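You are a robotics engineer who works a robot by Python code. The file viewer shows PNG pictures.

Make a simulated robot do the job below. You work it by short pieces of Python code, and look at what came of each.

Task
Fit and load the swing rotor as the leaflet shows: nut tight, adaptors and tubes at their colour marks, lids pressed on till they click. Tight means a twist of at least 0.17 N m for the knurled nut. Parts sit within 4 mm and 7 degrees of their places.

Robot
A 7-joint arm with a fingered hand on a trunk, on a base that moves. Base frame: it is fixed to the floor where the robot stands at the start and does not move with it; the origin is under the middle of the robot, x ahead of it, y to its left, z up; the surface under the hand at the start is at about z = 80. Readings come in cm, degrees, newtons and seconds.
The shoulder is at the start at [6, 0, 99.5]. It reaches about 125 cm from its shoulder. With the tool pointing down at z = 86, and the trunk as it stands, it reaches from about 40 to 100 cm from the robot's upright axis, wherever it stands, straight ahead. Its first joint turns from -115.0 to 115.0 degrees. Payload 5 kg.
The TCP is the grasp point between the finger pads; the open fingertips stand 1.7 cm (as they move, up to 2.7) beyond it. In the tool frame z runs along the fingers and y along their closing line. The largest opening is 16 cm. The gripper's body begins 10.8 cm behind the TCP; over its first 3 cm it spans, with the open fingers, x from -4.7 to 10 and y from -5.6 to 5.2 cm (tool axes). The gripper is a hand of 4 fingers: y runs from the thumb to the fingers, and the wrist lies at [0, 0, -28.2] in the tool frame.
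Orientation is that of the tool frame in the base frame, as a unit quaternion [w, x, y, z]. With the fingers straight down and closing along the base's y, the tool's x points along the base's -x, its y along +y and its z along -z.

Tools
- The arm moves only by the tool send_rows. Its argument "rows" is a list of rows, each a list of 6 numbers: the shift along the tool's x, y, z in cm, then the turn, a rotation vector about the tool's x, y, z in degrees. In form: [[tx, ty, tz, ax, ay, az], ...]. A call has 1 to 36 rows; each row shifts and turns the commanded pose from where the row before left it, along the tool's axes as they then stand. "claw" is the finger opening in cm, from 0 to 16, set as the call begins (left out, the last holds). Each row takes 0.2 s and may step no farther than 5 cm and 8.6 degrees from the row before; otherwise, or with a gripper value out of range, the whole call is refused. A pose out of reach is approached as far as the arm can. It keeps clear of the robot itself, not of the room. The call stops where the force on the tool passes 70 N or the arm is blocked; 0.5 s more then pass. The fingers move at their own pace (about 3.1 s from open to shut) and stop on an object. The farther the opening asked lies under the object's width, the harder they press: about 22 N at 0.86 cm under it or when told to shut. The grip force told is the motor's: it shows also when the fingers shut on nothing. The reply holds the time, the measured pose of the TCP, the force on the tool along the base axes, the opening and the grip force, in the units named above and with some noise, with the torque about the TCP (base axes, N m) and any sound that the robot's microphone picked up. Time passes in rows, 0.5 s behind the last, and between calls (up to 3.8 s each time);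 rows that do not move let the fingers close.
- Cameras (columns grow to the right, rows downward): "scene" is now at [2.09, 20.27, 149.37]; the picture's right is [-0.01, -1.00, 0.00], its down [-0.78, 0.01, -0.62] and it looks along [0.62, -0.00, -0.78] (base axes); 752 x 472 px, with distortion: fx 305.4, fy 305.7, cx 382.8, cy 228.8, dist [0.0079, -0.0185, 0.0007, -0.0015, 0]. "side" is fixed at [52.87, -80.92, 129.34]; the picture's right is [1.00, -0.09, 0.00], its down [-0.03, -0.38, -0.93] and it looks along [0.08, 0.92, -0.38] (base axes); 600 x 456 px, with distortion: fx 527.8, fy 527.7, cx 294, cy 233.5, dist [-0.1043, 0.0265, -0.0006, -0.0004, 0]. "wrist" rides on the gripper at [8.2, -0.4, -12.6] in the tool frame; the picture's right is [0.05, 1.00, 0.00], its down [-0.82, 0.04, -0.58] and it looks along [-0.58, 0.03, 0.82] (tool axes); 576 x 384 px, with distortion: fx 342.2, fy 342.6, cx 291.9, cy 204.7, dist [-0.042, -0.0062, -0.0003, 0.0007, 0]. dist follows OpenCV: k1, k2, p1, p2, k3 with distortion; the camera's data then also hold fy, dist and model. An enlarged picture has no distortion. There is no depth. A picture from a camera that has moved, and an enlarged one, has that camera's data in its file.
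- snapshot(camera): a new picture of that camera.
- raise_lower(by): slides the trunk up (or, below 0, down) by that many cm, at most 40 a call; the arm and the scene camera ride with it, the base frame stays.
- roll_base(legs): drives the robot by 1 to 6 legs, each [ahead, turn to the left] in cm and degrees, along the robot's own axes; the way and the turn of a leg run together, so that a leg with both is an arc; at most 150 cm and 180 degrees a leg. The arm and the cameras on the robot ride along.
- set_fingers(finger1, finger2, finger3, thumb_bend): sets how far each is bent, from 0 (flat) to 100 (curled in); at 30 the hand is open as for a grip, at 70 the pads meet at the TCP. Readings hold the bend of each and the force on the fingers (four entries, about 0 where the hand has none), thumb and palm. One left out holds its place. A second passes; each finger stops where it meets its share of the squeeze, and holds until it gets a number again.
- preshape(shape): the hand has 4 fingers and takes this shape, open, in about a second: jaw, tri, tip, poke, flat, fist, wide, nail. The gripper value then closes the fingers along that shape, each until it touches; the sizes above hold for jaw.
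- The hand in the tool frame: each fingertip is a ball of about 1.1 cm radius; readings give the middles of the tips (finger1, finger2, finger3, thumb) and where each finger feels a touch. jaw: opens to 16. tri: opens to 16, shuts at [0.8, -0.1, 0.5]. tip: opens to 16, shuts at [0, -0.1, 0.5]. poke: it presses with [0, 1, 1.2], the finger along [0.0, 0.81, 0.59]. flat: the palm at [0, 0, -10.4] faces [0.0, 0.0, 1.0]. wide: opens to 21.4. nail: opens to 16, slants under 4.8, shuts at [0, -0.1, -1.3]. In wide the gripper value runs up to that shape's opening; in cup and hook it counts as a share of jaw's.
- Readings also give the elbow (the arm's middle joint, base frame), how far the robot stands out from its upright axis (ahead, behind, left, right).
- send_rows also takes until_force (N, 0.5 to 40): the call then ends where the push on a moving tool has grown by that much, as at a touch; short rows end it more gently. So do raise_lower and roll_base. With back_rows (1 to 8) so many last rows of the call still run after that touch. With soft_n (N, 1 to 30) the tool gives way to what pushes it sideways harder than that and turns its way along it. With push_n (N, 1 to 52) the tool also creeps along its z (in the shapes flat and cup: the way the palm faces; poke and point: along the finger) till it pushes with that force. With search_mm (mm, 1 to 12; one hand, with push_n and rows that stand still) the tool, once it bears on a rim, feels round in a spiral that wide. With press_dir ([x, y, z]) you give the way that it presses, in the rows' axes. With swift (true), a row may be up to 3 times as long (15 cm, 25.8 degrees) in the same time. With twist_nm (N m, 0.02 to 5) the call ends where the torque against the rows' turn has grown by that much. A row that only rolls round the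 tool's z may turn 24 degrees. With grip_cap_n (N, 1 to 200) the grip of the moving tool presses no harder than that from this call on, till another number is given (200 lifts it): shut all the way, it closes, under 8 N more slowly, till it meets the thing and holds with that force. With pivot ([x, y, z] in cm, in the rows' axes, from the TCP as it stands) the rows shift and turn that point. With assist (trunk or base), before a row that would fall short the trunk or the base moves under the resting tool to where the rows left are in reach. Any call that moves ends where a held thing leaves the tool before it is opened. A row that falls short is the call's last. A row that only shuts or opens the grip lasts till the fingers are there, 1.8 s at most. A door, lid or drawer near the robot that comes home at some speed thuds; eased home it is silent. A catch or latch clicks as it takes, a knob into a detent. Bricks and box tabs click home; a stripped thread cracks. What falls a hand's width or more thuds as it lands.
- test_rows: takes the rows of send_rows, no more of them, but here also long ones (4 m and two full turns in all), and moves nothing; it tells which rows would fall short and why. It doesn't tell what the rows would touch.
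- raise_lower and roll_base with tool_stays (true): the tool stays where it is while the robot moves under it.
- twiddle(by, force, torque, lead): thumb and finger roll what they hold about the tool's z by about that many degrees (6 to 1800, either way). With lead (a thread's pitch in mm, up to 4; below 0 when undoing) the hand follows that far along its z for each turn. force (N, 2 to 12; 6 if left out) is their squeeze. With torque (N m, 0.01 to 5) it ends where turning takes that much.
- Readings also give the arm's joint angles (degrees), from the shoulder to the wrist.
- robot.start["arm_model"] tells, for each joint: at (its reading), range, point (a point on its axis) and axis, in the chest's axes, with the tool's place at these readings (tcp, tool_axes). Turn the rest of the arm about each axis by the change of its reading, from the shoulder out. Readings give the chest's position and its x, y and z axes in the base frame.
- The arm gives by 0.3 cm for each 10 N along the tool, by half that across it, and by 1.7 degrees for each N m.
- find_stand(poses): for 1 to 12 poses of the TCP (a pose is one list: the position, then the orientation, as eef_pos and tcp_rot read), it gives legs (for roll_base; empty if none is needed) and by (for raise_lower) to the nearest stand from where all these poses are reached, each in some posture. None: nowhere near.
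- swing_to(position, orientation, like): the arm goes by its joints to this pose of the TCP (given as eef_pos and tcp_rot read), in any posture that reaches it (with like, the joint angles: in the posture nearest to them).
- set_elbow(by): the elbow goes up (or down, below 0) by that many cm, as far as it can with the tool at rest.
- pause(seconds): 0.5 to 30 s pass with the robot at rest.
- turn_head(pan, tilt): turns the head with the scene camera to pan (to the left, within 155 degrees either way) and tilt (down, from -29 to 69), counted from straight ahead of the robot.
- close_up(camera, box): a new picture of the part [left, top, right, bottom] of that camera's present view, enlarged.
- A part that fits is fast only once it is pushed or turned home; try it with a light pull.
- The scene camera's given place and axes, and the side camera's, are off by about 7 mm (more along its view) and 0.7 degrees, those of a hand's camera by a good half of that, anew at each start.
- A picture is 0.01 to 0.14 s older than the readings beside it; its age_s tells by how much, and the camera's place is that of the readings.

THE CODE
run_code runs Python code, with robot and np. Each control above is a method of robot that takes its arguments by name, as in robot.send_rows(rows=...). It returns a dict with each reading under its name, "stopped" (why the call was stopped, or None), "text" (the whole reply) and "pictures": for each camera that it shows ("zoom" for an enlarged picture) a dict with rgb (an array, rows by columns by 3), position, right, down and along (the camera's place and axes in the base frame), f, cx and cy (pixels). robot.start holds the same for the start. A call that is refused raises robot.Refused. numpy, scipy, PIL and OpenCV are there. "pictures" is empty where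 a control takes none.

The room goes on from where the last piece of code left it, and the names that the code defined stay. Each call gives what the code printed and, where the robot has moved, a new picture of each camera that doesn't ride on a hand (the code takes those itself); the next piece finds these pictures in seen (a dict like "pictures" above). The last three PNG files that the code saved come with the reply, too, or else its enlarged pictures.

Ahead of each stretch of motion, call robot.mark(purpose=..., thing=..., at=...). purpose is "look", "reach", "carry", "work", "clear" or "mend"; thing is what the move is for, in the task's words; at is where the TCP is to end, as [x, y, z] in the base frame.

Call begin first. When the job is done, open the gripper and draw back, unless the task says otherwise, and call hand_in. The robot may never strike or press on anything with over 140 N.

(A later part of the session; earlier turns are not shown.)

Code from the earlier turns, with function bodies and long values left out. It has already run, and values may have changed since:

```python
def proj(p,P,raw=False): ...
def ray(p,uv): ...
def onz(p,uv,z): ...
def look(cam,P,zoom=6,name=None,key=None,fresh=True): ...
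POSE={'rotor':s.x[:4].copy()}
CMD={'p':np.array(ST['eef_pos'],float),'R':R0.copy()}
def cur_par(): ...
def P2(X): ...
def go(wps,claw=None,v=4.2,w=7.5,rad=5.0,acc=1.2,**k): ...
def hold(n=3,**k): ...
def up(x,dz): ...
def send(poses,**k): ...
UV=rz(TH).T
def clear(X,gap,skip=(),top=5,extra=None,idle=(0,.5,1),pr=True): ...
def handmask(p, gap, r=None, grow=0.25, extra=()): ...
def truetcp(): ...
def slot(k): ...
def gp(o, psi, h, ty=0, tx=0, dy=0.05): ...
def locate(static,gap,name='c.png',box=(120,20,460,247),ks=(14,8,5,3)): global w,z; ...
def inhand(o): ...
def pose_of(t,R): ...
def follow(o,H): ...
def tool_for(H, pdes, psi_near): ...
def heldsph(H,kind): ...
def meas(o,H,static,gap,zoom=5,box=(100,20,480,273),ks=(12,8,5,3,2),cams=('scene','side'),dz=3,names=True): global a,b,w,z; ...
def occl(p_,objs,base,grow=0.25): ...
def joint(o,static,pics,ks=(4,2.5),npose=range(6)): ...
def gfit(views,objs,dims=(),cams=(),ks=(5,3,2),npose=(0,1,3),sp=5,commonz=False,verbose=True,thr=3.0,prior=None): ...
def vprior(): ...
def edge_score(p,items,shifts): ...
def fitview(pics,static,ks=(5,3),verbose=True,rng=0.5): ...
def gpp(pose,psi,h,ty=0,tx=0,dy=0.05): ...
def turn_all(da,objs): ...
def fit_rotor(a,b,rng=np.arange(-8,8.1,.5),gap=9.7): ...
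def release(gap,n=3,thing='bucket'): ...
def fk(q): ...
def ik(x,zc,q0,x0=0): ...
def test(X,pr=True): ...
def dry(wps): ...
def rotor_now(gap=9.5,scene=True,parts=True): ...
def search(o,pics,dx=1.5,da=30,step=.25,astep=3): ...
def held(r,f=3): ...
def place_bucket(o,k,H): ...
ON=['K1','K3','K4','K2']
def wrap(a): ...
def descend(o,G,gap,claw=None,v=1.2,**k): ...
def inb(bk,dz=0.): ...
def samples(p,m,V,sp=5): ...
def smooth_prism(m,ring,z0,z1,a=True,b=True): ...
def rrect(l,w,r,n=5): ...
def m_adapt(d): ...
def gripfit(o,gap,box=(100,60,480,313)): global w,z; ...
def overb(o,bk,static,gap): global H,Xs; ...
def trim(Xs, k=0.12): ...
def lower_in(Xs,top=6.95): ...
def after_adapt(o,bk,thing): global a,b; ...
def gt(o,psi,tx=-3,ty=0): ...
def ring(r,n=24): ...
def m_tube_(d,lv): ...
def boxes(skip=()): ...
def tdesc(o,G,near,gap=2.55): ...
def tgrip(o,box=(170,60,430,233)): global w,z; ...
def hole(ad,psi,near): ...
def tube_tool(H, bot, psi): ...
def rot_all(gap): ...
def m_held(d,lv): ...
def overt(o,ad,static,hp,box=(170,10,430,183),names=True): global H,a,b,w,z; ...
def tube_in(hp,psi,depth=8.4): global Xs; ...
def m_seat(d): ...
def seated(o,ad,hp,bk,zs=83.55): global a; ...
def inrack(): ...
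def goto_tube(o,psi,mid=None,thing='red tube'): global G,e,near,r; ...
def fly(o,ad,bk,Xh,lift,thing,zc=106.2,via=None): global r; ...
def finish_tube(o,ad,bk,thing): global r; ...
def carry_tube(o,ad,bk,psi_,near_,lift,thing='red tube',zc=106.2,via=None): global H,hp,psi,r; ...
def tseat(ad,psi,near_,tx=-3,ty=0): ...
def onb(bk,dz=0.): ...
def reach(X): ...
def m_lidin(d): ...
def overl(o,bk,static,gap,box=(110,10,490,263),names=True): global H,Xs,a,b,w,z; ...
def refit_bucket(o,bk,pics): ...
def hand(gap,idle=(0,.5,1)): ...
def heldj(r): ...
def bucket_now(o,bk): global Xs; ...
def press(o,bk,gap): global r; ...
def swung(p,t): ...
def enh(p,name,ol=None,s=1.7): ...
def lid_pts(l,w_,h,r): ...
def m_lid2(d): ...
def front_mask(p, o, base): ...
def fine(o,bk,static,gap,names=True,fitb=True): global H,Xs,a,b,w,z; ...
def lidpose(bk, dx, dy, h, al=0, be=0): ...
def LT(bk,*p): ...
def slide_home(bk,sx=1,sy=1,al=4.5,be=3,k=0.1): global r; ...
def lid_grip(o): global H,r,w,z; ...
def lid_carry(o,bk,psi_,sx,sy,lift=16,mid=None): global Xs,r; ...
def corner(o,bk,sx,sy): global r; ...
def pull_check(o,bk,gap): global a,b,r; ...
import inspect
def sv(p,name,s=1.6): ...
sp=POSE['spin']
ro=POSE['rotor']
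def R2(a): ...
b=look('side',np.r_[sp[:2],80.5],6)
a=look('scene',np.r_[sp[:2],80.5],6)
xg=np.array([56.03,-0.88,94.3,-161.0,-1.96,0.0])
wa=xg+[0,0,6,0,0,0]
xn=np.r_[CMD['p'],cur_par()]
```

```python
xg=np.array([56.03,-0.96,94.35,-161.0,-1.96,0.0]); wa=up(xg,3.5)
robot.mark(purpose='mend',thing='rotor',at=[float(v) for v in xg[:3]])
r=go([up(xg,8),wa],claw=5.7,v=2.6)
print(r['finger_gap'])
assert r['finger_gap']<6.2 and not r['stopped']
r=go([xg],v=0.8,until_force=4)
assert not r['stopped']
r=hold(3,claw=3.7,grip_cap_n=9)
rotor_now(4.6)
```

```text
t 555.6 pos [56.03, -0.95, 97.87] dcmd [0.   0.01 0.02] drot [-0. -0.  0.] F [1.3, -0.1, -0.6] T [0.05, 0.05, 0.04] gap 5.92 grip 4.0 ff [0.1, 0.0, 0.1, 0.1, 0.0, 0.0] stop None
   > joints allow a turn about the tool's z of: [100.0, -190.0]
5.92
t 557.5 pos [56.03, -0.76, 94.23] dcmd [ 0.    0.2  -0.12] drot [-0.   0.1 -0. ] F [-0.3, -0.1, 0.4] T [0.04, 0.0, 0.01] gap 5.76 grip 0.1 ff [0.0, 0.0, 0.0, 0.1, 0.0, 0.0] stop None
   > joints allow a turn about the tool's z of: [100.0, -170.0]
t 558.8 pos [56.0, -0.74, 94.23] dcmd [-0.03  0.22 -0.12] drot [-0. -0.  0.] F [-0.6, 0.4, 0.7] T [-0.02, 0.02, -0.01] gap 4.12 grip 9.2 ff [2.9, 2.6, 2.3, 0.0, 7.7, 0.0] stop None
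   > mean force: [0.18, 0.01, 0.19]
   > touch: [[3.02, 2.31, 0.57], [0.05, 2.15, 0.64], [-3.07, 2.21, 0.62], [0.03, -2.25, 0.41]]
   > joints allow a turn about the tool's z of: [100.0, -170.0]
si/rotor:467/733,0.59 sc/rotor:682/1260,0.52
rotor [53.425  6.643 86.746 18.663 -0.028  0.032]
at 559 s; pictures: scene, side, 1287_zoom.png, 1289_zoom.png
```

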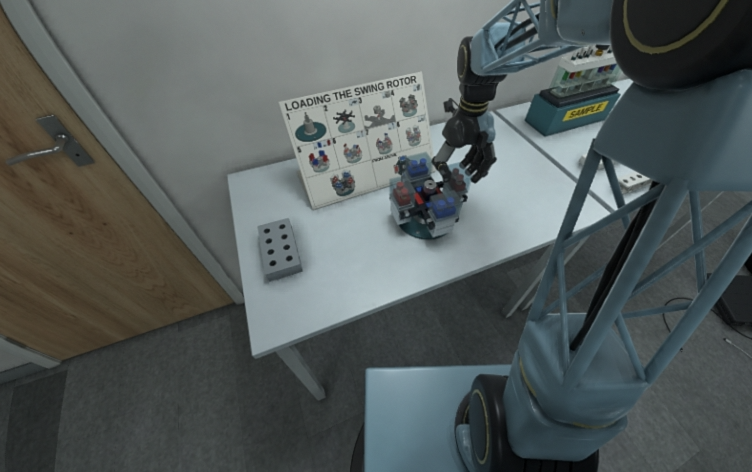

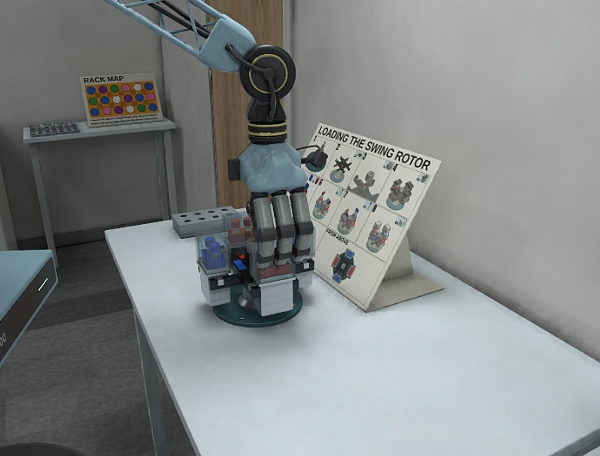

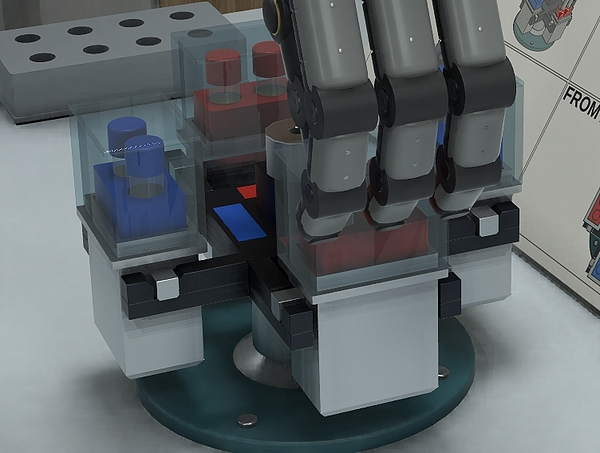

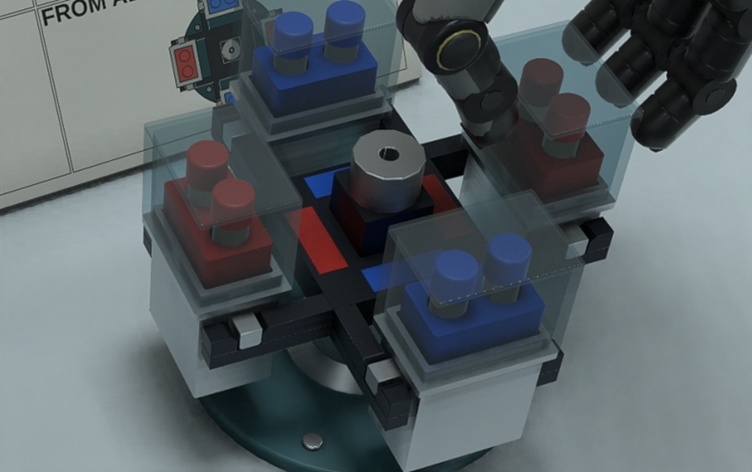

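```python
def orbit(x,a):
    c=POSE['nut'][:2]; y=np.array(x,float); y[:2]=c+R2(a)@(y[:2]-c); y[3]+=a; return y
xc=np.r_[CMD['p'],cur_par()]
ws=[orbit(xc,a) for a in (0.6,1.2,1.8,2.4,2.4,2.4)]
robot.mark(purpose='mend',thing='rotor',at=[float(v) for v in ws[-1][:3]])
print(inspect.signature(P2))
r=send([P2(w) for w in ws],until_force=4)
rotor_now(4.6)
b=look('side',POSE['K1'][:3]+[0,0,7.5],6); a=look('scene',POSE['K1'][:3]+[0,0,7.5],6)
for p_ in (a,b): handmask(p_,4.6)
gfit([(b,['K1']),(a,['K1'])],['K1'],ks=(6,4,3,2),npose=(0,1,2,3,4,5))
ro=POSE['rotor']; print('K1 in rotor frame',np.round(R2(-ro[3])@(POSE['K1'][:2]-ro[:2]),2))
enh(b,'b.png',['K1','rotor'],1.6)
```

```text
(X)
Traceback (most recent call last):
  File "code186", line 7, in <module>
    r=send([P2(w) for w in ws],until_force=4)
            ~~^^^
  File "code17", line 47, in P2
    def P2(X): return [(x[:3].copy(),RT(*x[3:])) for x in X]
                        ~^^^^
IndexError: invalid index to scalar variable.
at 559 s; pictures: none, as the robot has not moved
```

```python
r=send(P2(np.array(ws)),until_force=4)
rotor_now(4.6)
b=look('side',POSE['K1'][:3]+[0,0,7.5],6); a=look('scene',POSE['K1'][:3]+[0,0,7.5],6)
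for p_ in (a,b): handmask(p_,4.6)
gfit([(b,['K1']),(a,['K1'])],['K1'],ks=(6,4,3,2),npose=(0,1,2,3,4,5))
ro=POSE['rotor']; print('K1 in rotor frame',np.round(R2(-ro[3])@(POSE['K1'][:2]-ro[:2]),2))
enh(b,'b.png',['K1','rotor'],1.6)
```

```text
t 560.2 pos [56.42, -0.63, 94.14] dcmd [ 0.07  0.21 -0.21] drot [-0.   0.  -0.2] F [-1.7, -0.4, 0.0] T [-0.01, -0.01, -0.05] gap 4.11 grip 9.1 ff [3.2, 2.9, 2.7, 0.0, 7.9, 0.1] stop None
   > mean force: [-1.01, -0.73, -0.36]
   > touch: [[3.02, 2.29, 0.57], [-0.02, 2.21, 0.63], [-3.0, 2.13, 0.61], [0.01, -2.33, 0.42]]
   > joints allow a turn about the tool's z of: [110.0, -160.0]
si/rotor:482/762,0.56 sc/rotor:685/1257,0.49
rotor [53.45   6.663 86.746 20.71  -0.028  0.032]
si/K1:377/493,0.24 sc/K1:149/326,0.77
K1 [  56.384   -0.777   82.932 -158.653   -0.218    0.095]
K1 in rotor frame [ 0.11 -8.  ]
at 560 s; pictures: scene, side, b.png
```

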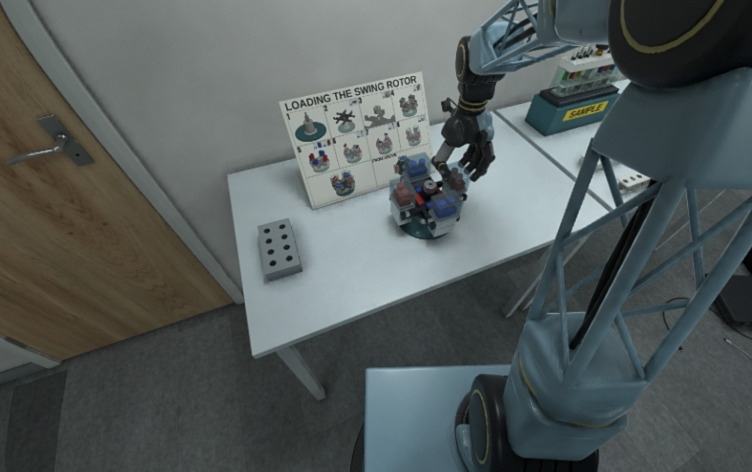

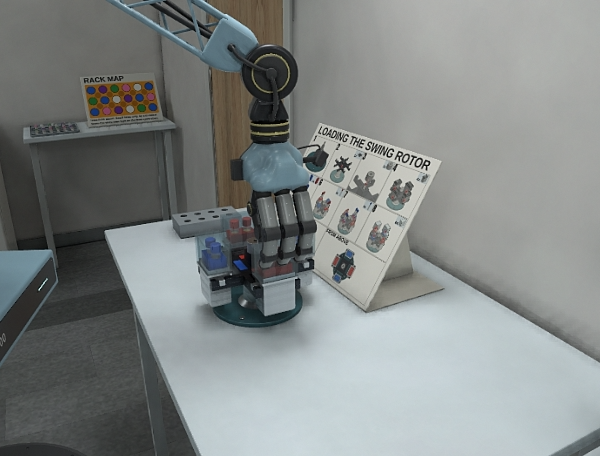

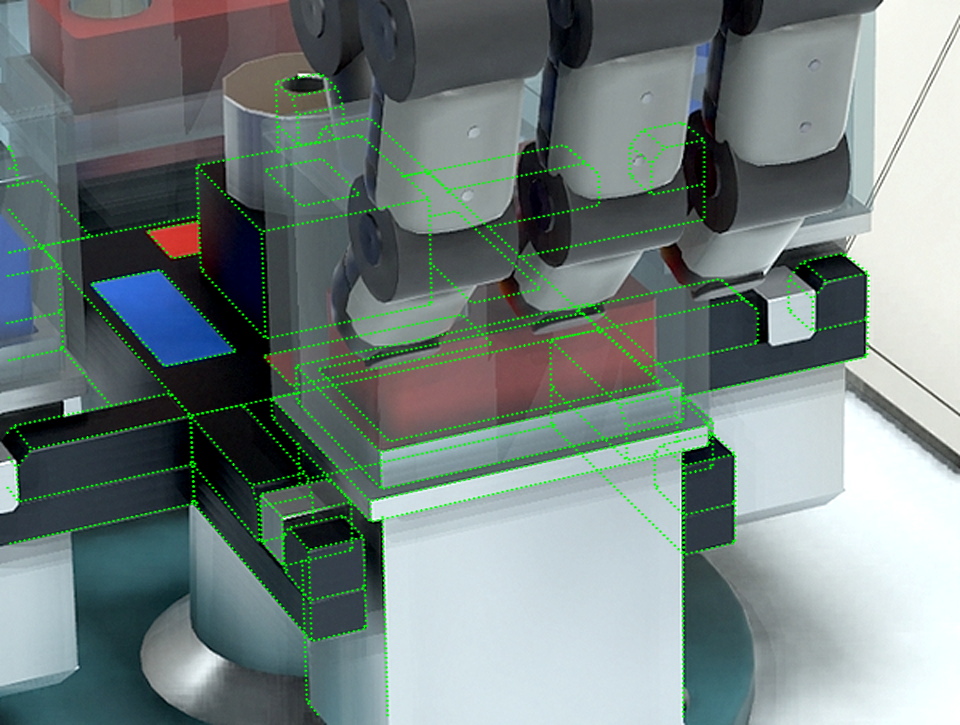

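```python
r=release(5.7,n=3,thing='rotor')
x0=np.r_[CMD['p'],cur_par()]
w2=np.r_[55.0,-8.0,112,x0[3],0,0]
robot.mark(purpose='clear',thing='rotor',at=[float(v) for v in w2[:3]])
assert r['finger_gap']>5.3
r=go([up(x0,5)])
r=go([up(x0,8),w2],claw=14)
rotor_now(14)
oldn=POSE['nut'].copy()
b=look('side',POSE['nut'][:3]+[0,0,1.5],12); a=look('scene',POSE['nut'][:3]+[0,0,1.5],12)
gfit([(b,['nut']),(a,['nut'])],['nut'],ks=(4,3,2),npose=(0,1,2,3))
print('nut change',np.round(POSE['nut']-oldn,2))
enh(a,'a.png',['nut'],1.3)
for o,bk in [('L1','K1'),('L3','K2'),('L2','K3'),('L4','K4')]:
    POSE[o]=onb(bk)
    b=look('side',POSE[bk][:3]+[0,0,7.5],6); a=look('scene',POSE[bk][:3]+[0,0,7.5],6)
    for p_ in (a,b): handmask(p_,14)
    gfit([(b,[bk]),(a,[bk])],[bk],ks=(4,3,2),npose=(0,1,2,3,4,5))
    gfit([(b,[o]),(a,[o])],[o],ks=(4,3,2),npose=(0,1,2,3))
    print('  lid over bucket',np.round(POSE[o][:3]-POSE[bk][:3],2))
for k in ON:
    print(k,'spindle frame',np.round(R2(-sp[3])@(POSE[k][:2]-sp[:2]),2))
p1=robot.close_up(camera='side',box=[180,195,340,335])['pictures']['zoom']
p2=robot.close_up(camera='scene',box=[370,145,490,245])['pictures']['zoom']
sv(p1,'b.png',1.8); sv(p2,'c.png',1.5)
```

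```text
t 562.0 pos [56.42, -0.62, 94.14] dcmd [ 0.07  0.22 -0.21] drot [-0.   0.  -0.2] F [1.1, 0.1, -0.2] T [-0.06, -0.02, -0.03] gap 5.57 grip 0.0 ff [0.0, 0.0, 0.0, 0.1, 0.0, 0.1] stop None
   > mean force: [-0.38, -0.2, 0.38]
   > joints allow a turn about the tool's z of: [110.0, -160.0]
t 563.3 pos [56.45, -0.79, 99.38] dcmd [0.1  0.05 0.03] drot [-0.   0.  -0.2] F [0.4, 0.7, -0.5] T [0.0, -0.03, 0.01] gap 5.58 grip 0.1 ff [0.1, 0.0, 0.1, 0.0, 0.0, 0.0] stop None
   > joints allow a turn about the tool's z of: [100.0, -200.0]
t 565.4 pos [54.97, -7.89, 112.11] dcmd [-0.03  0.11  0.11] drot [ 0.3 -0.2  0.3] F [0.4, 0.4, -0.3] T [0.03, 0.03, -0.01] gap 13.94 grip 0.1 ff [0.0, 0.0, 0.0, 0.1, 0.0, 0.0] stop None
   > joints allow a turn about the tool's z of: [110.0, -230.0]
si/rotor:552/988,0.58 sc/rotor:727/1285,0.49
rotor [53.448  6.673 86.746 20.723 -0.028  0.032]
si/nut:123/160,0.92 sc/nut:118/128,0.31
nut [ 53.408   6.682  90.766 165.2     0.      0.   ]
nut change [-0.01  0.   -0.01 -0.04  0.    0.  ]
si/K1:390/547,0.24 sc/K1:222/371,0.32
K1 [  56.388   -0.724   82.931 -158.768    0.211    0.172]
si/L1:166/183,0.37 sc/L1:112/115,0.44
L1 [  56.419   -0.752   89.464 -157.593    0.       0.   ]
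  lid over bucket [ 0.03 -0.03  6.53]
si/K2:362/471,0.31 sc/K2:316/408,0.34
K2 [ 46.      3.68   82.927 -69.26    0.048  -0.036]
si/L3:127/163,0.10 sc/L3:108/124,0.76
L3 [ 45.981   3.674  89.431 -69.226   0.      0.   ]
  lid over bucket [-0.02 -0.01  6.5 ]
si/K3:171/504,0.23 sc/K3:289/400,0.26
K3 [50.711 14.172 82.915 20.9   -0.174  0.153]
si/L2:137/159,0.44 sc/L2:113/117,0.31
L2 [50.701 14.182 89.479 21.468  0.     0.   ]
  lid over bucket [-0.01  0.01  6.56]
si/K4:223/467,0.24 sc/K4:222/363,0.22
K4 [ 60.96    9.425  82.941 -68.903   0.139   0.403]
si/L4:142/155,0.25 sc/L4:102/112,0.63
L4 [ 61.014   9.387  89.491 -68.389   0.      0.   ]
  lid over bucket [ 0.05 -0.04  6.55]
K1 spindle frame [ 0.13 -8.  ]
K3 spindle frame [0.2  7.94]
K4 spindle frame [ 8.05 -0.18]
K2 spindle frame [-7.97 -0.15]
AR1 spindle frame [0.26 7.97]
AR2 spindle frame [-0.04 -8.17]
AB1 spindle frame [ 8.02 -0.26]
AB2 spindle frame [-7.93 -0.19]
R0 spindle frame [-1.2 -8.2]
R7 spindle frame [ 1.21 -8.16]
R5 spindle frame [1.52 8.01]
R2 spindle frame [-1.    8.06]
B3 spindle frame [ 8.04 -1.44]
B6 spindle frame [8.05 1.  ]
B1 spindle frame [-7.9  -1.35]
B4 spindle frame [-7.96  1.12]
L4 spindle frame [ 8.09 -0.23]
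L2 spindle frame [0.2  7.96]
L3 spindle frame [-7.99 -0.15]
L1 spindle frame [ 0.15 -8.04]
at 565 s; pictures: scene, side, a.png, b.png, c.png
```

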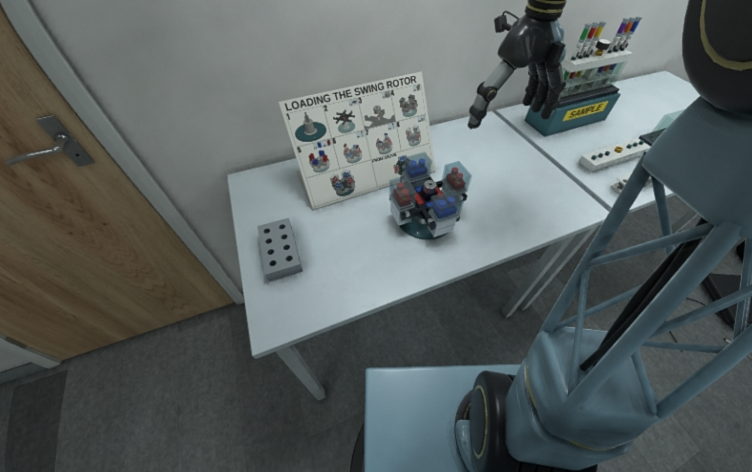

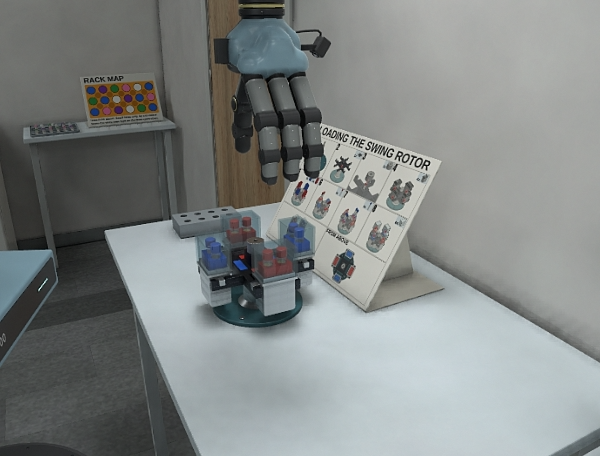

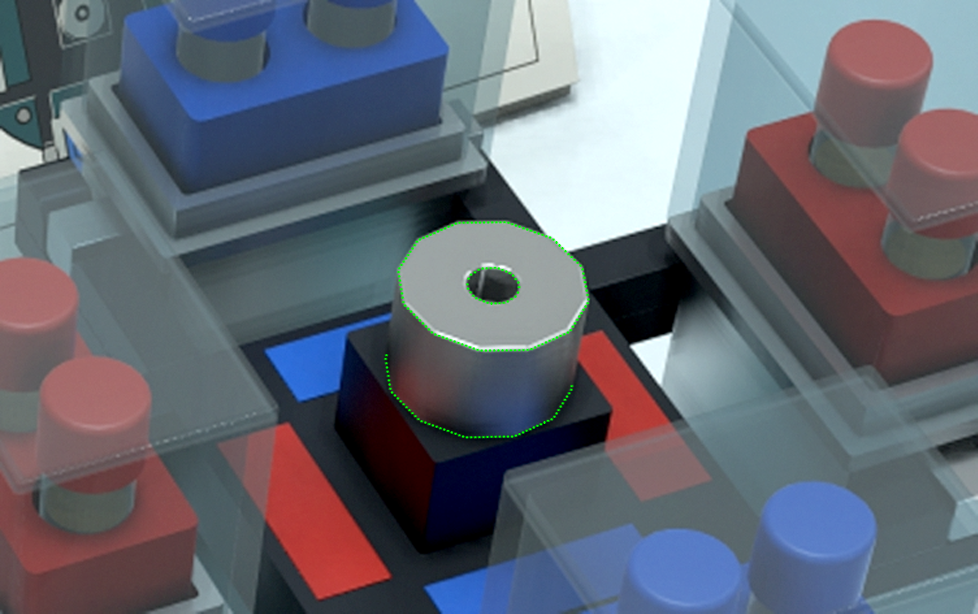

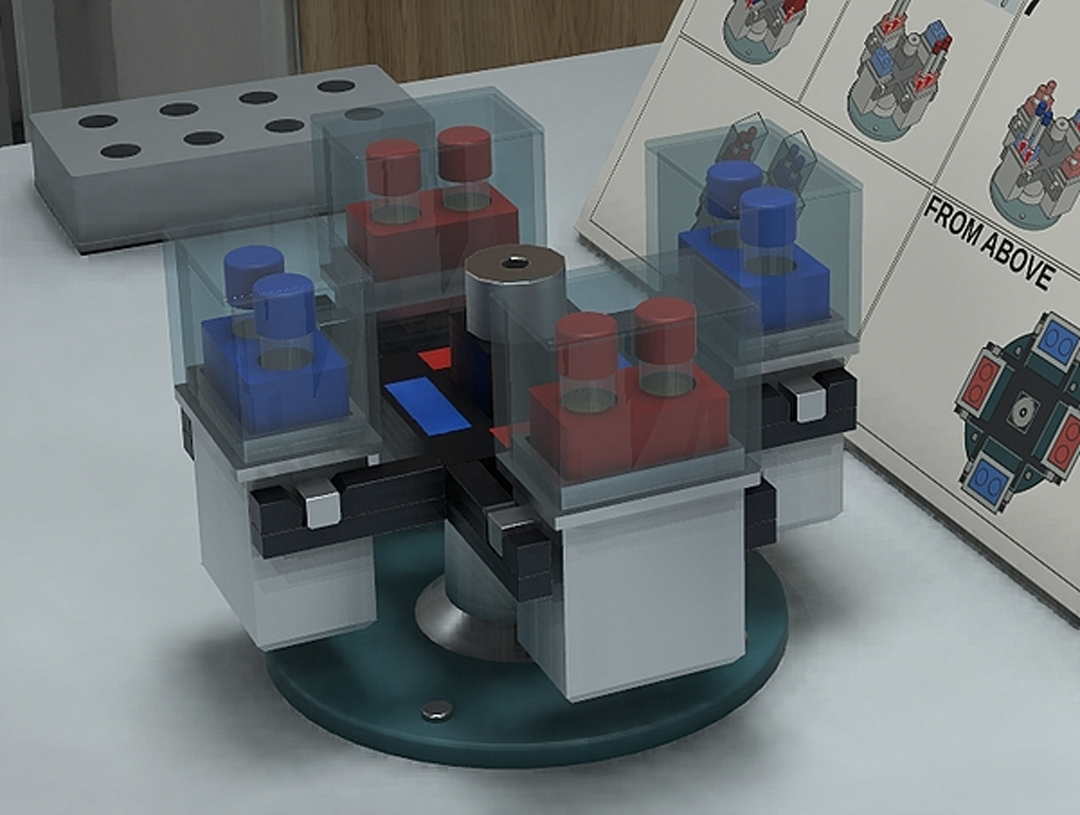

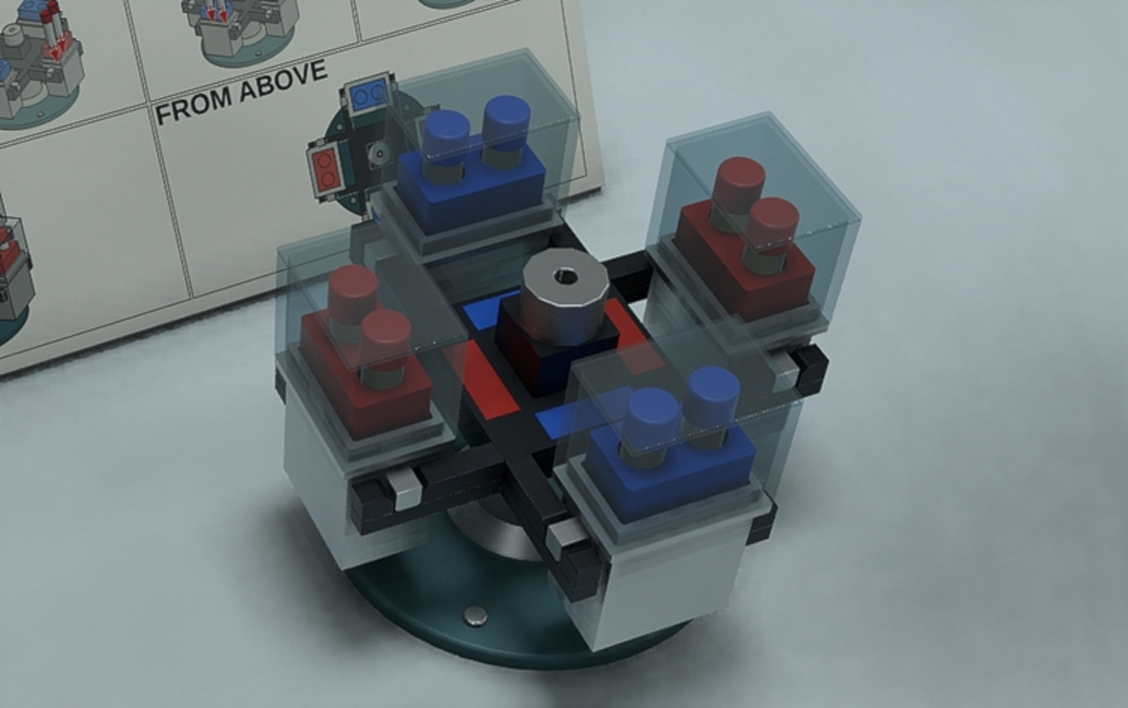

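Request:
hand_in()

```text
Handed in.
```

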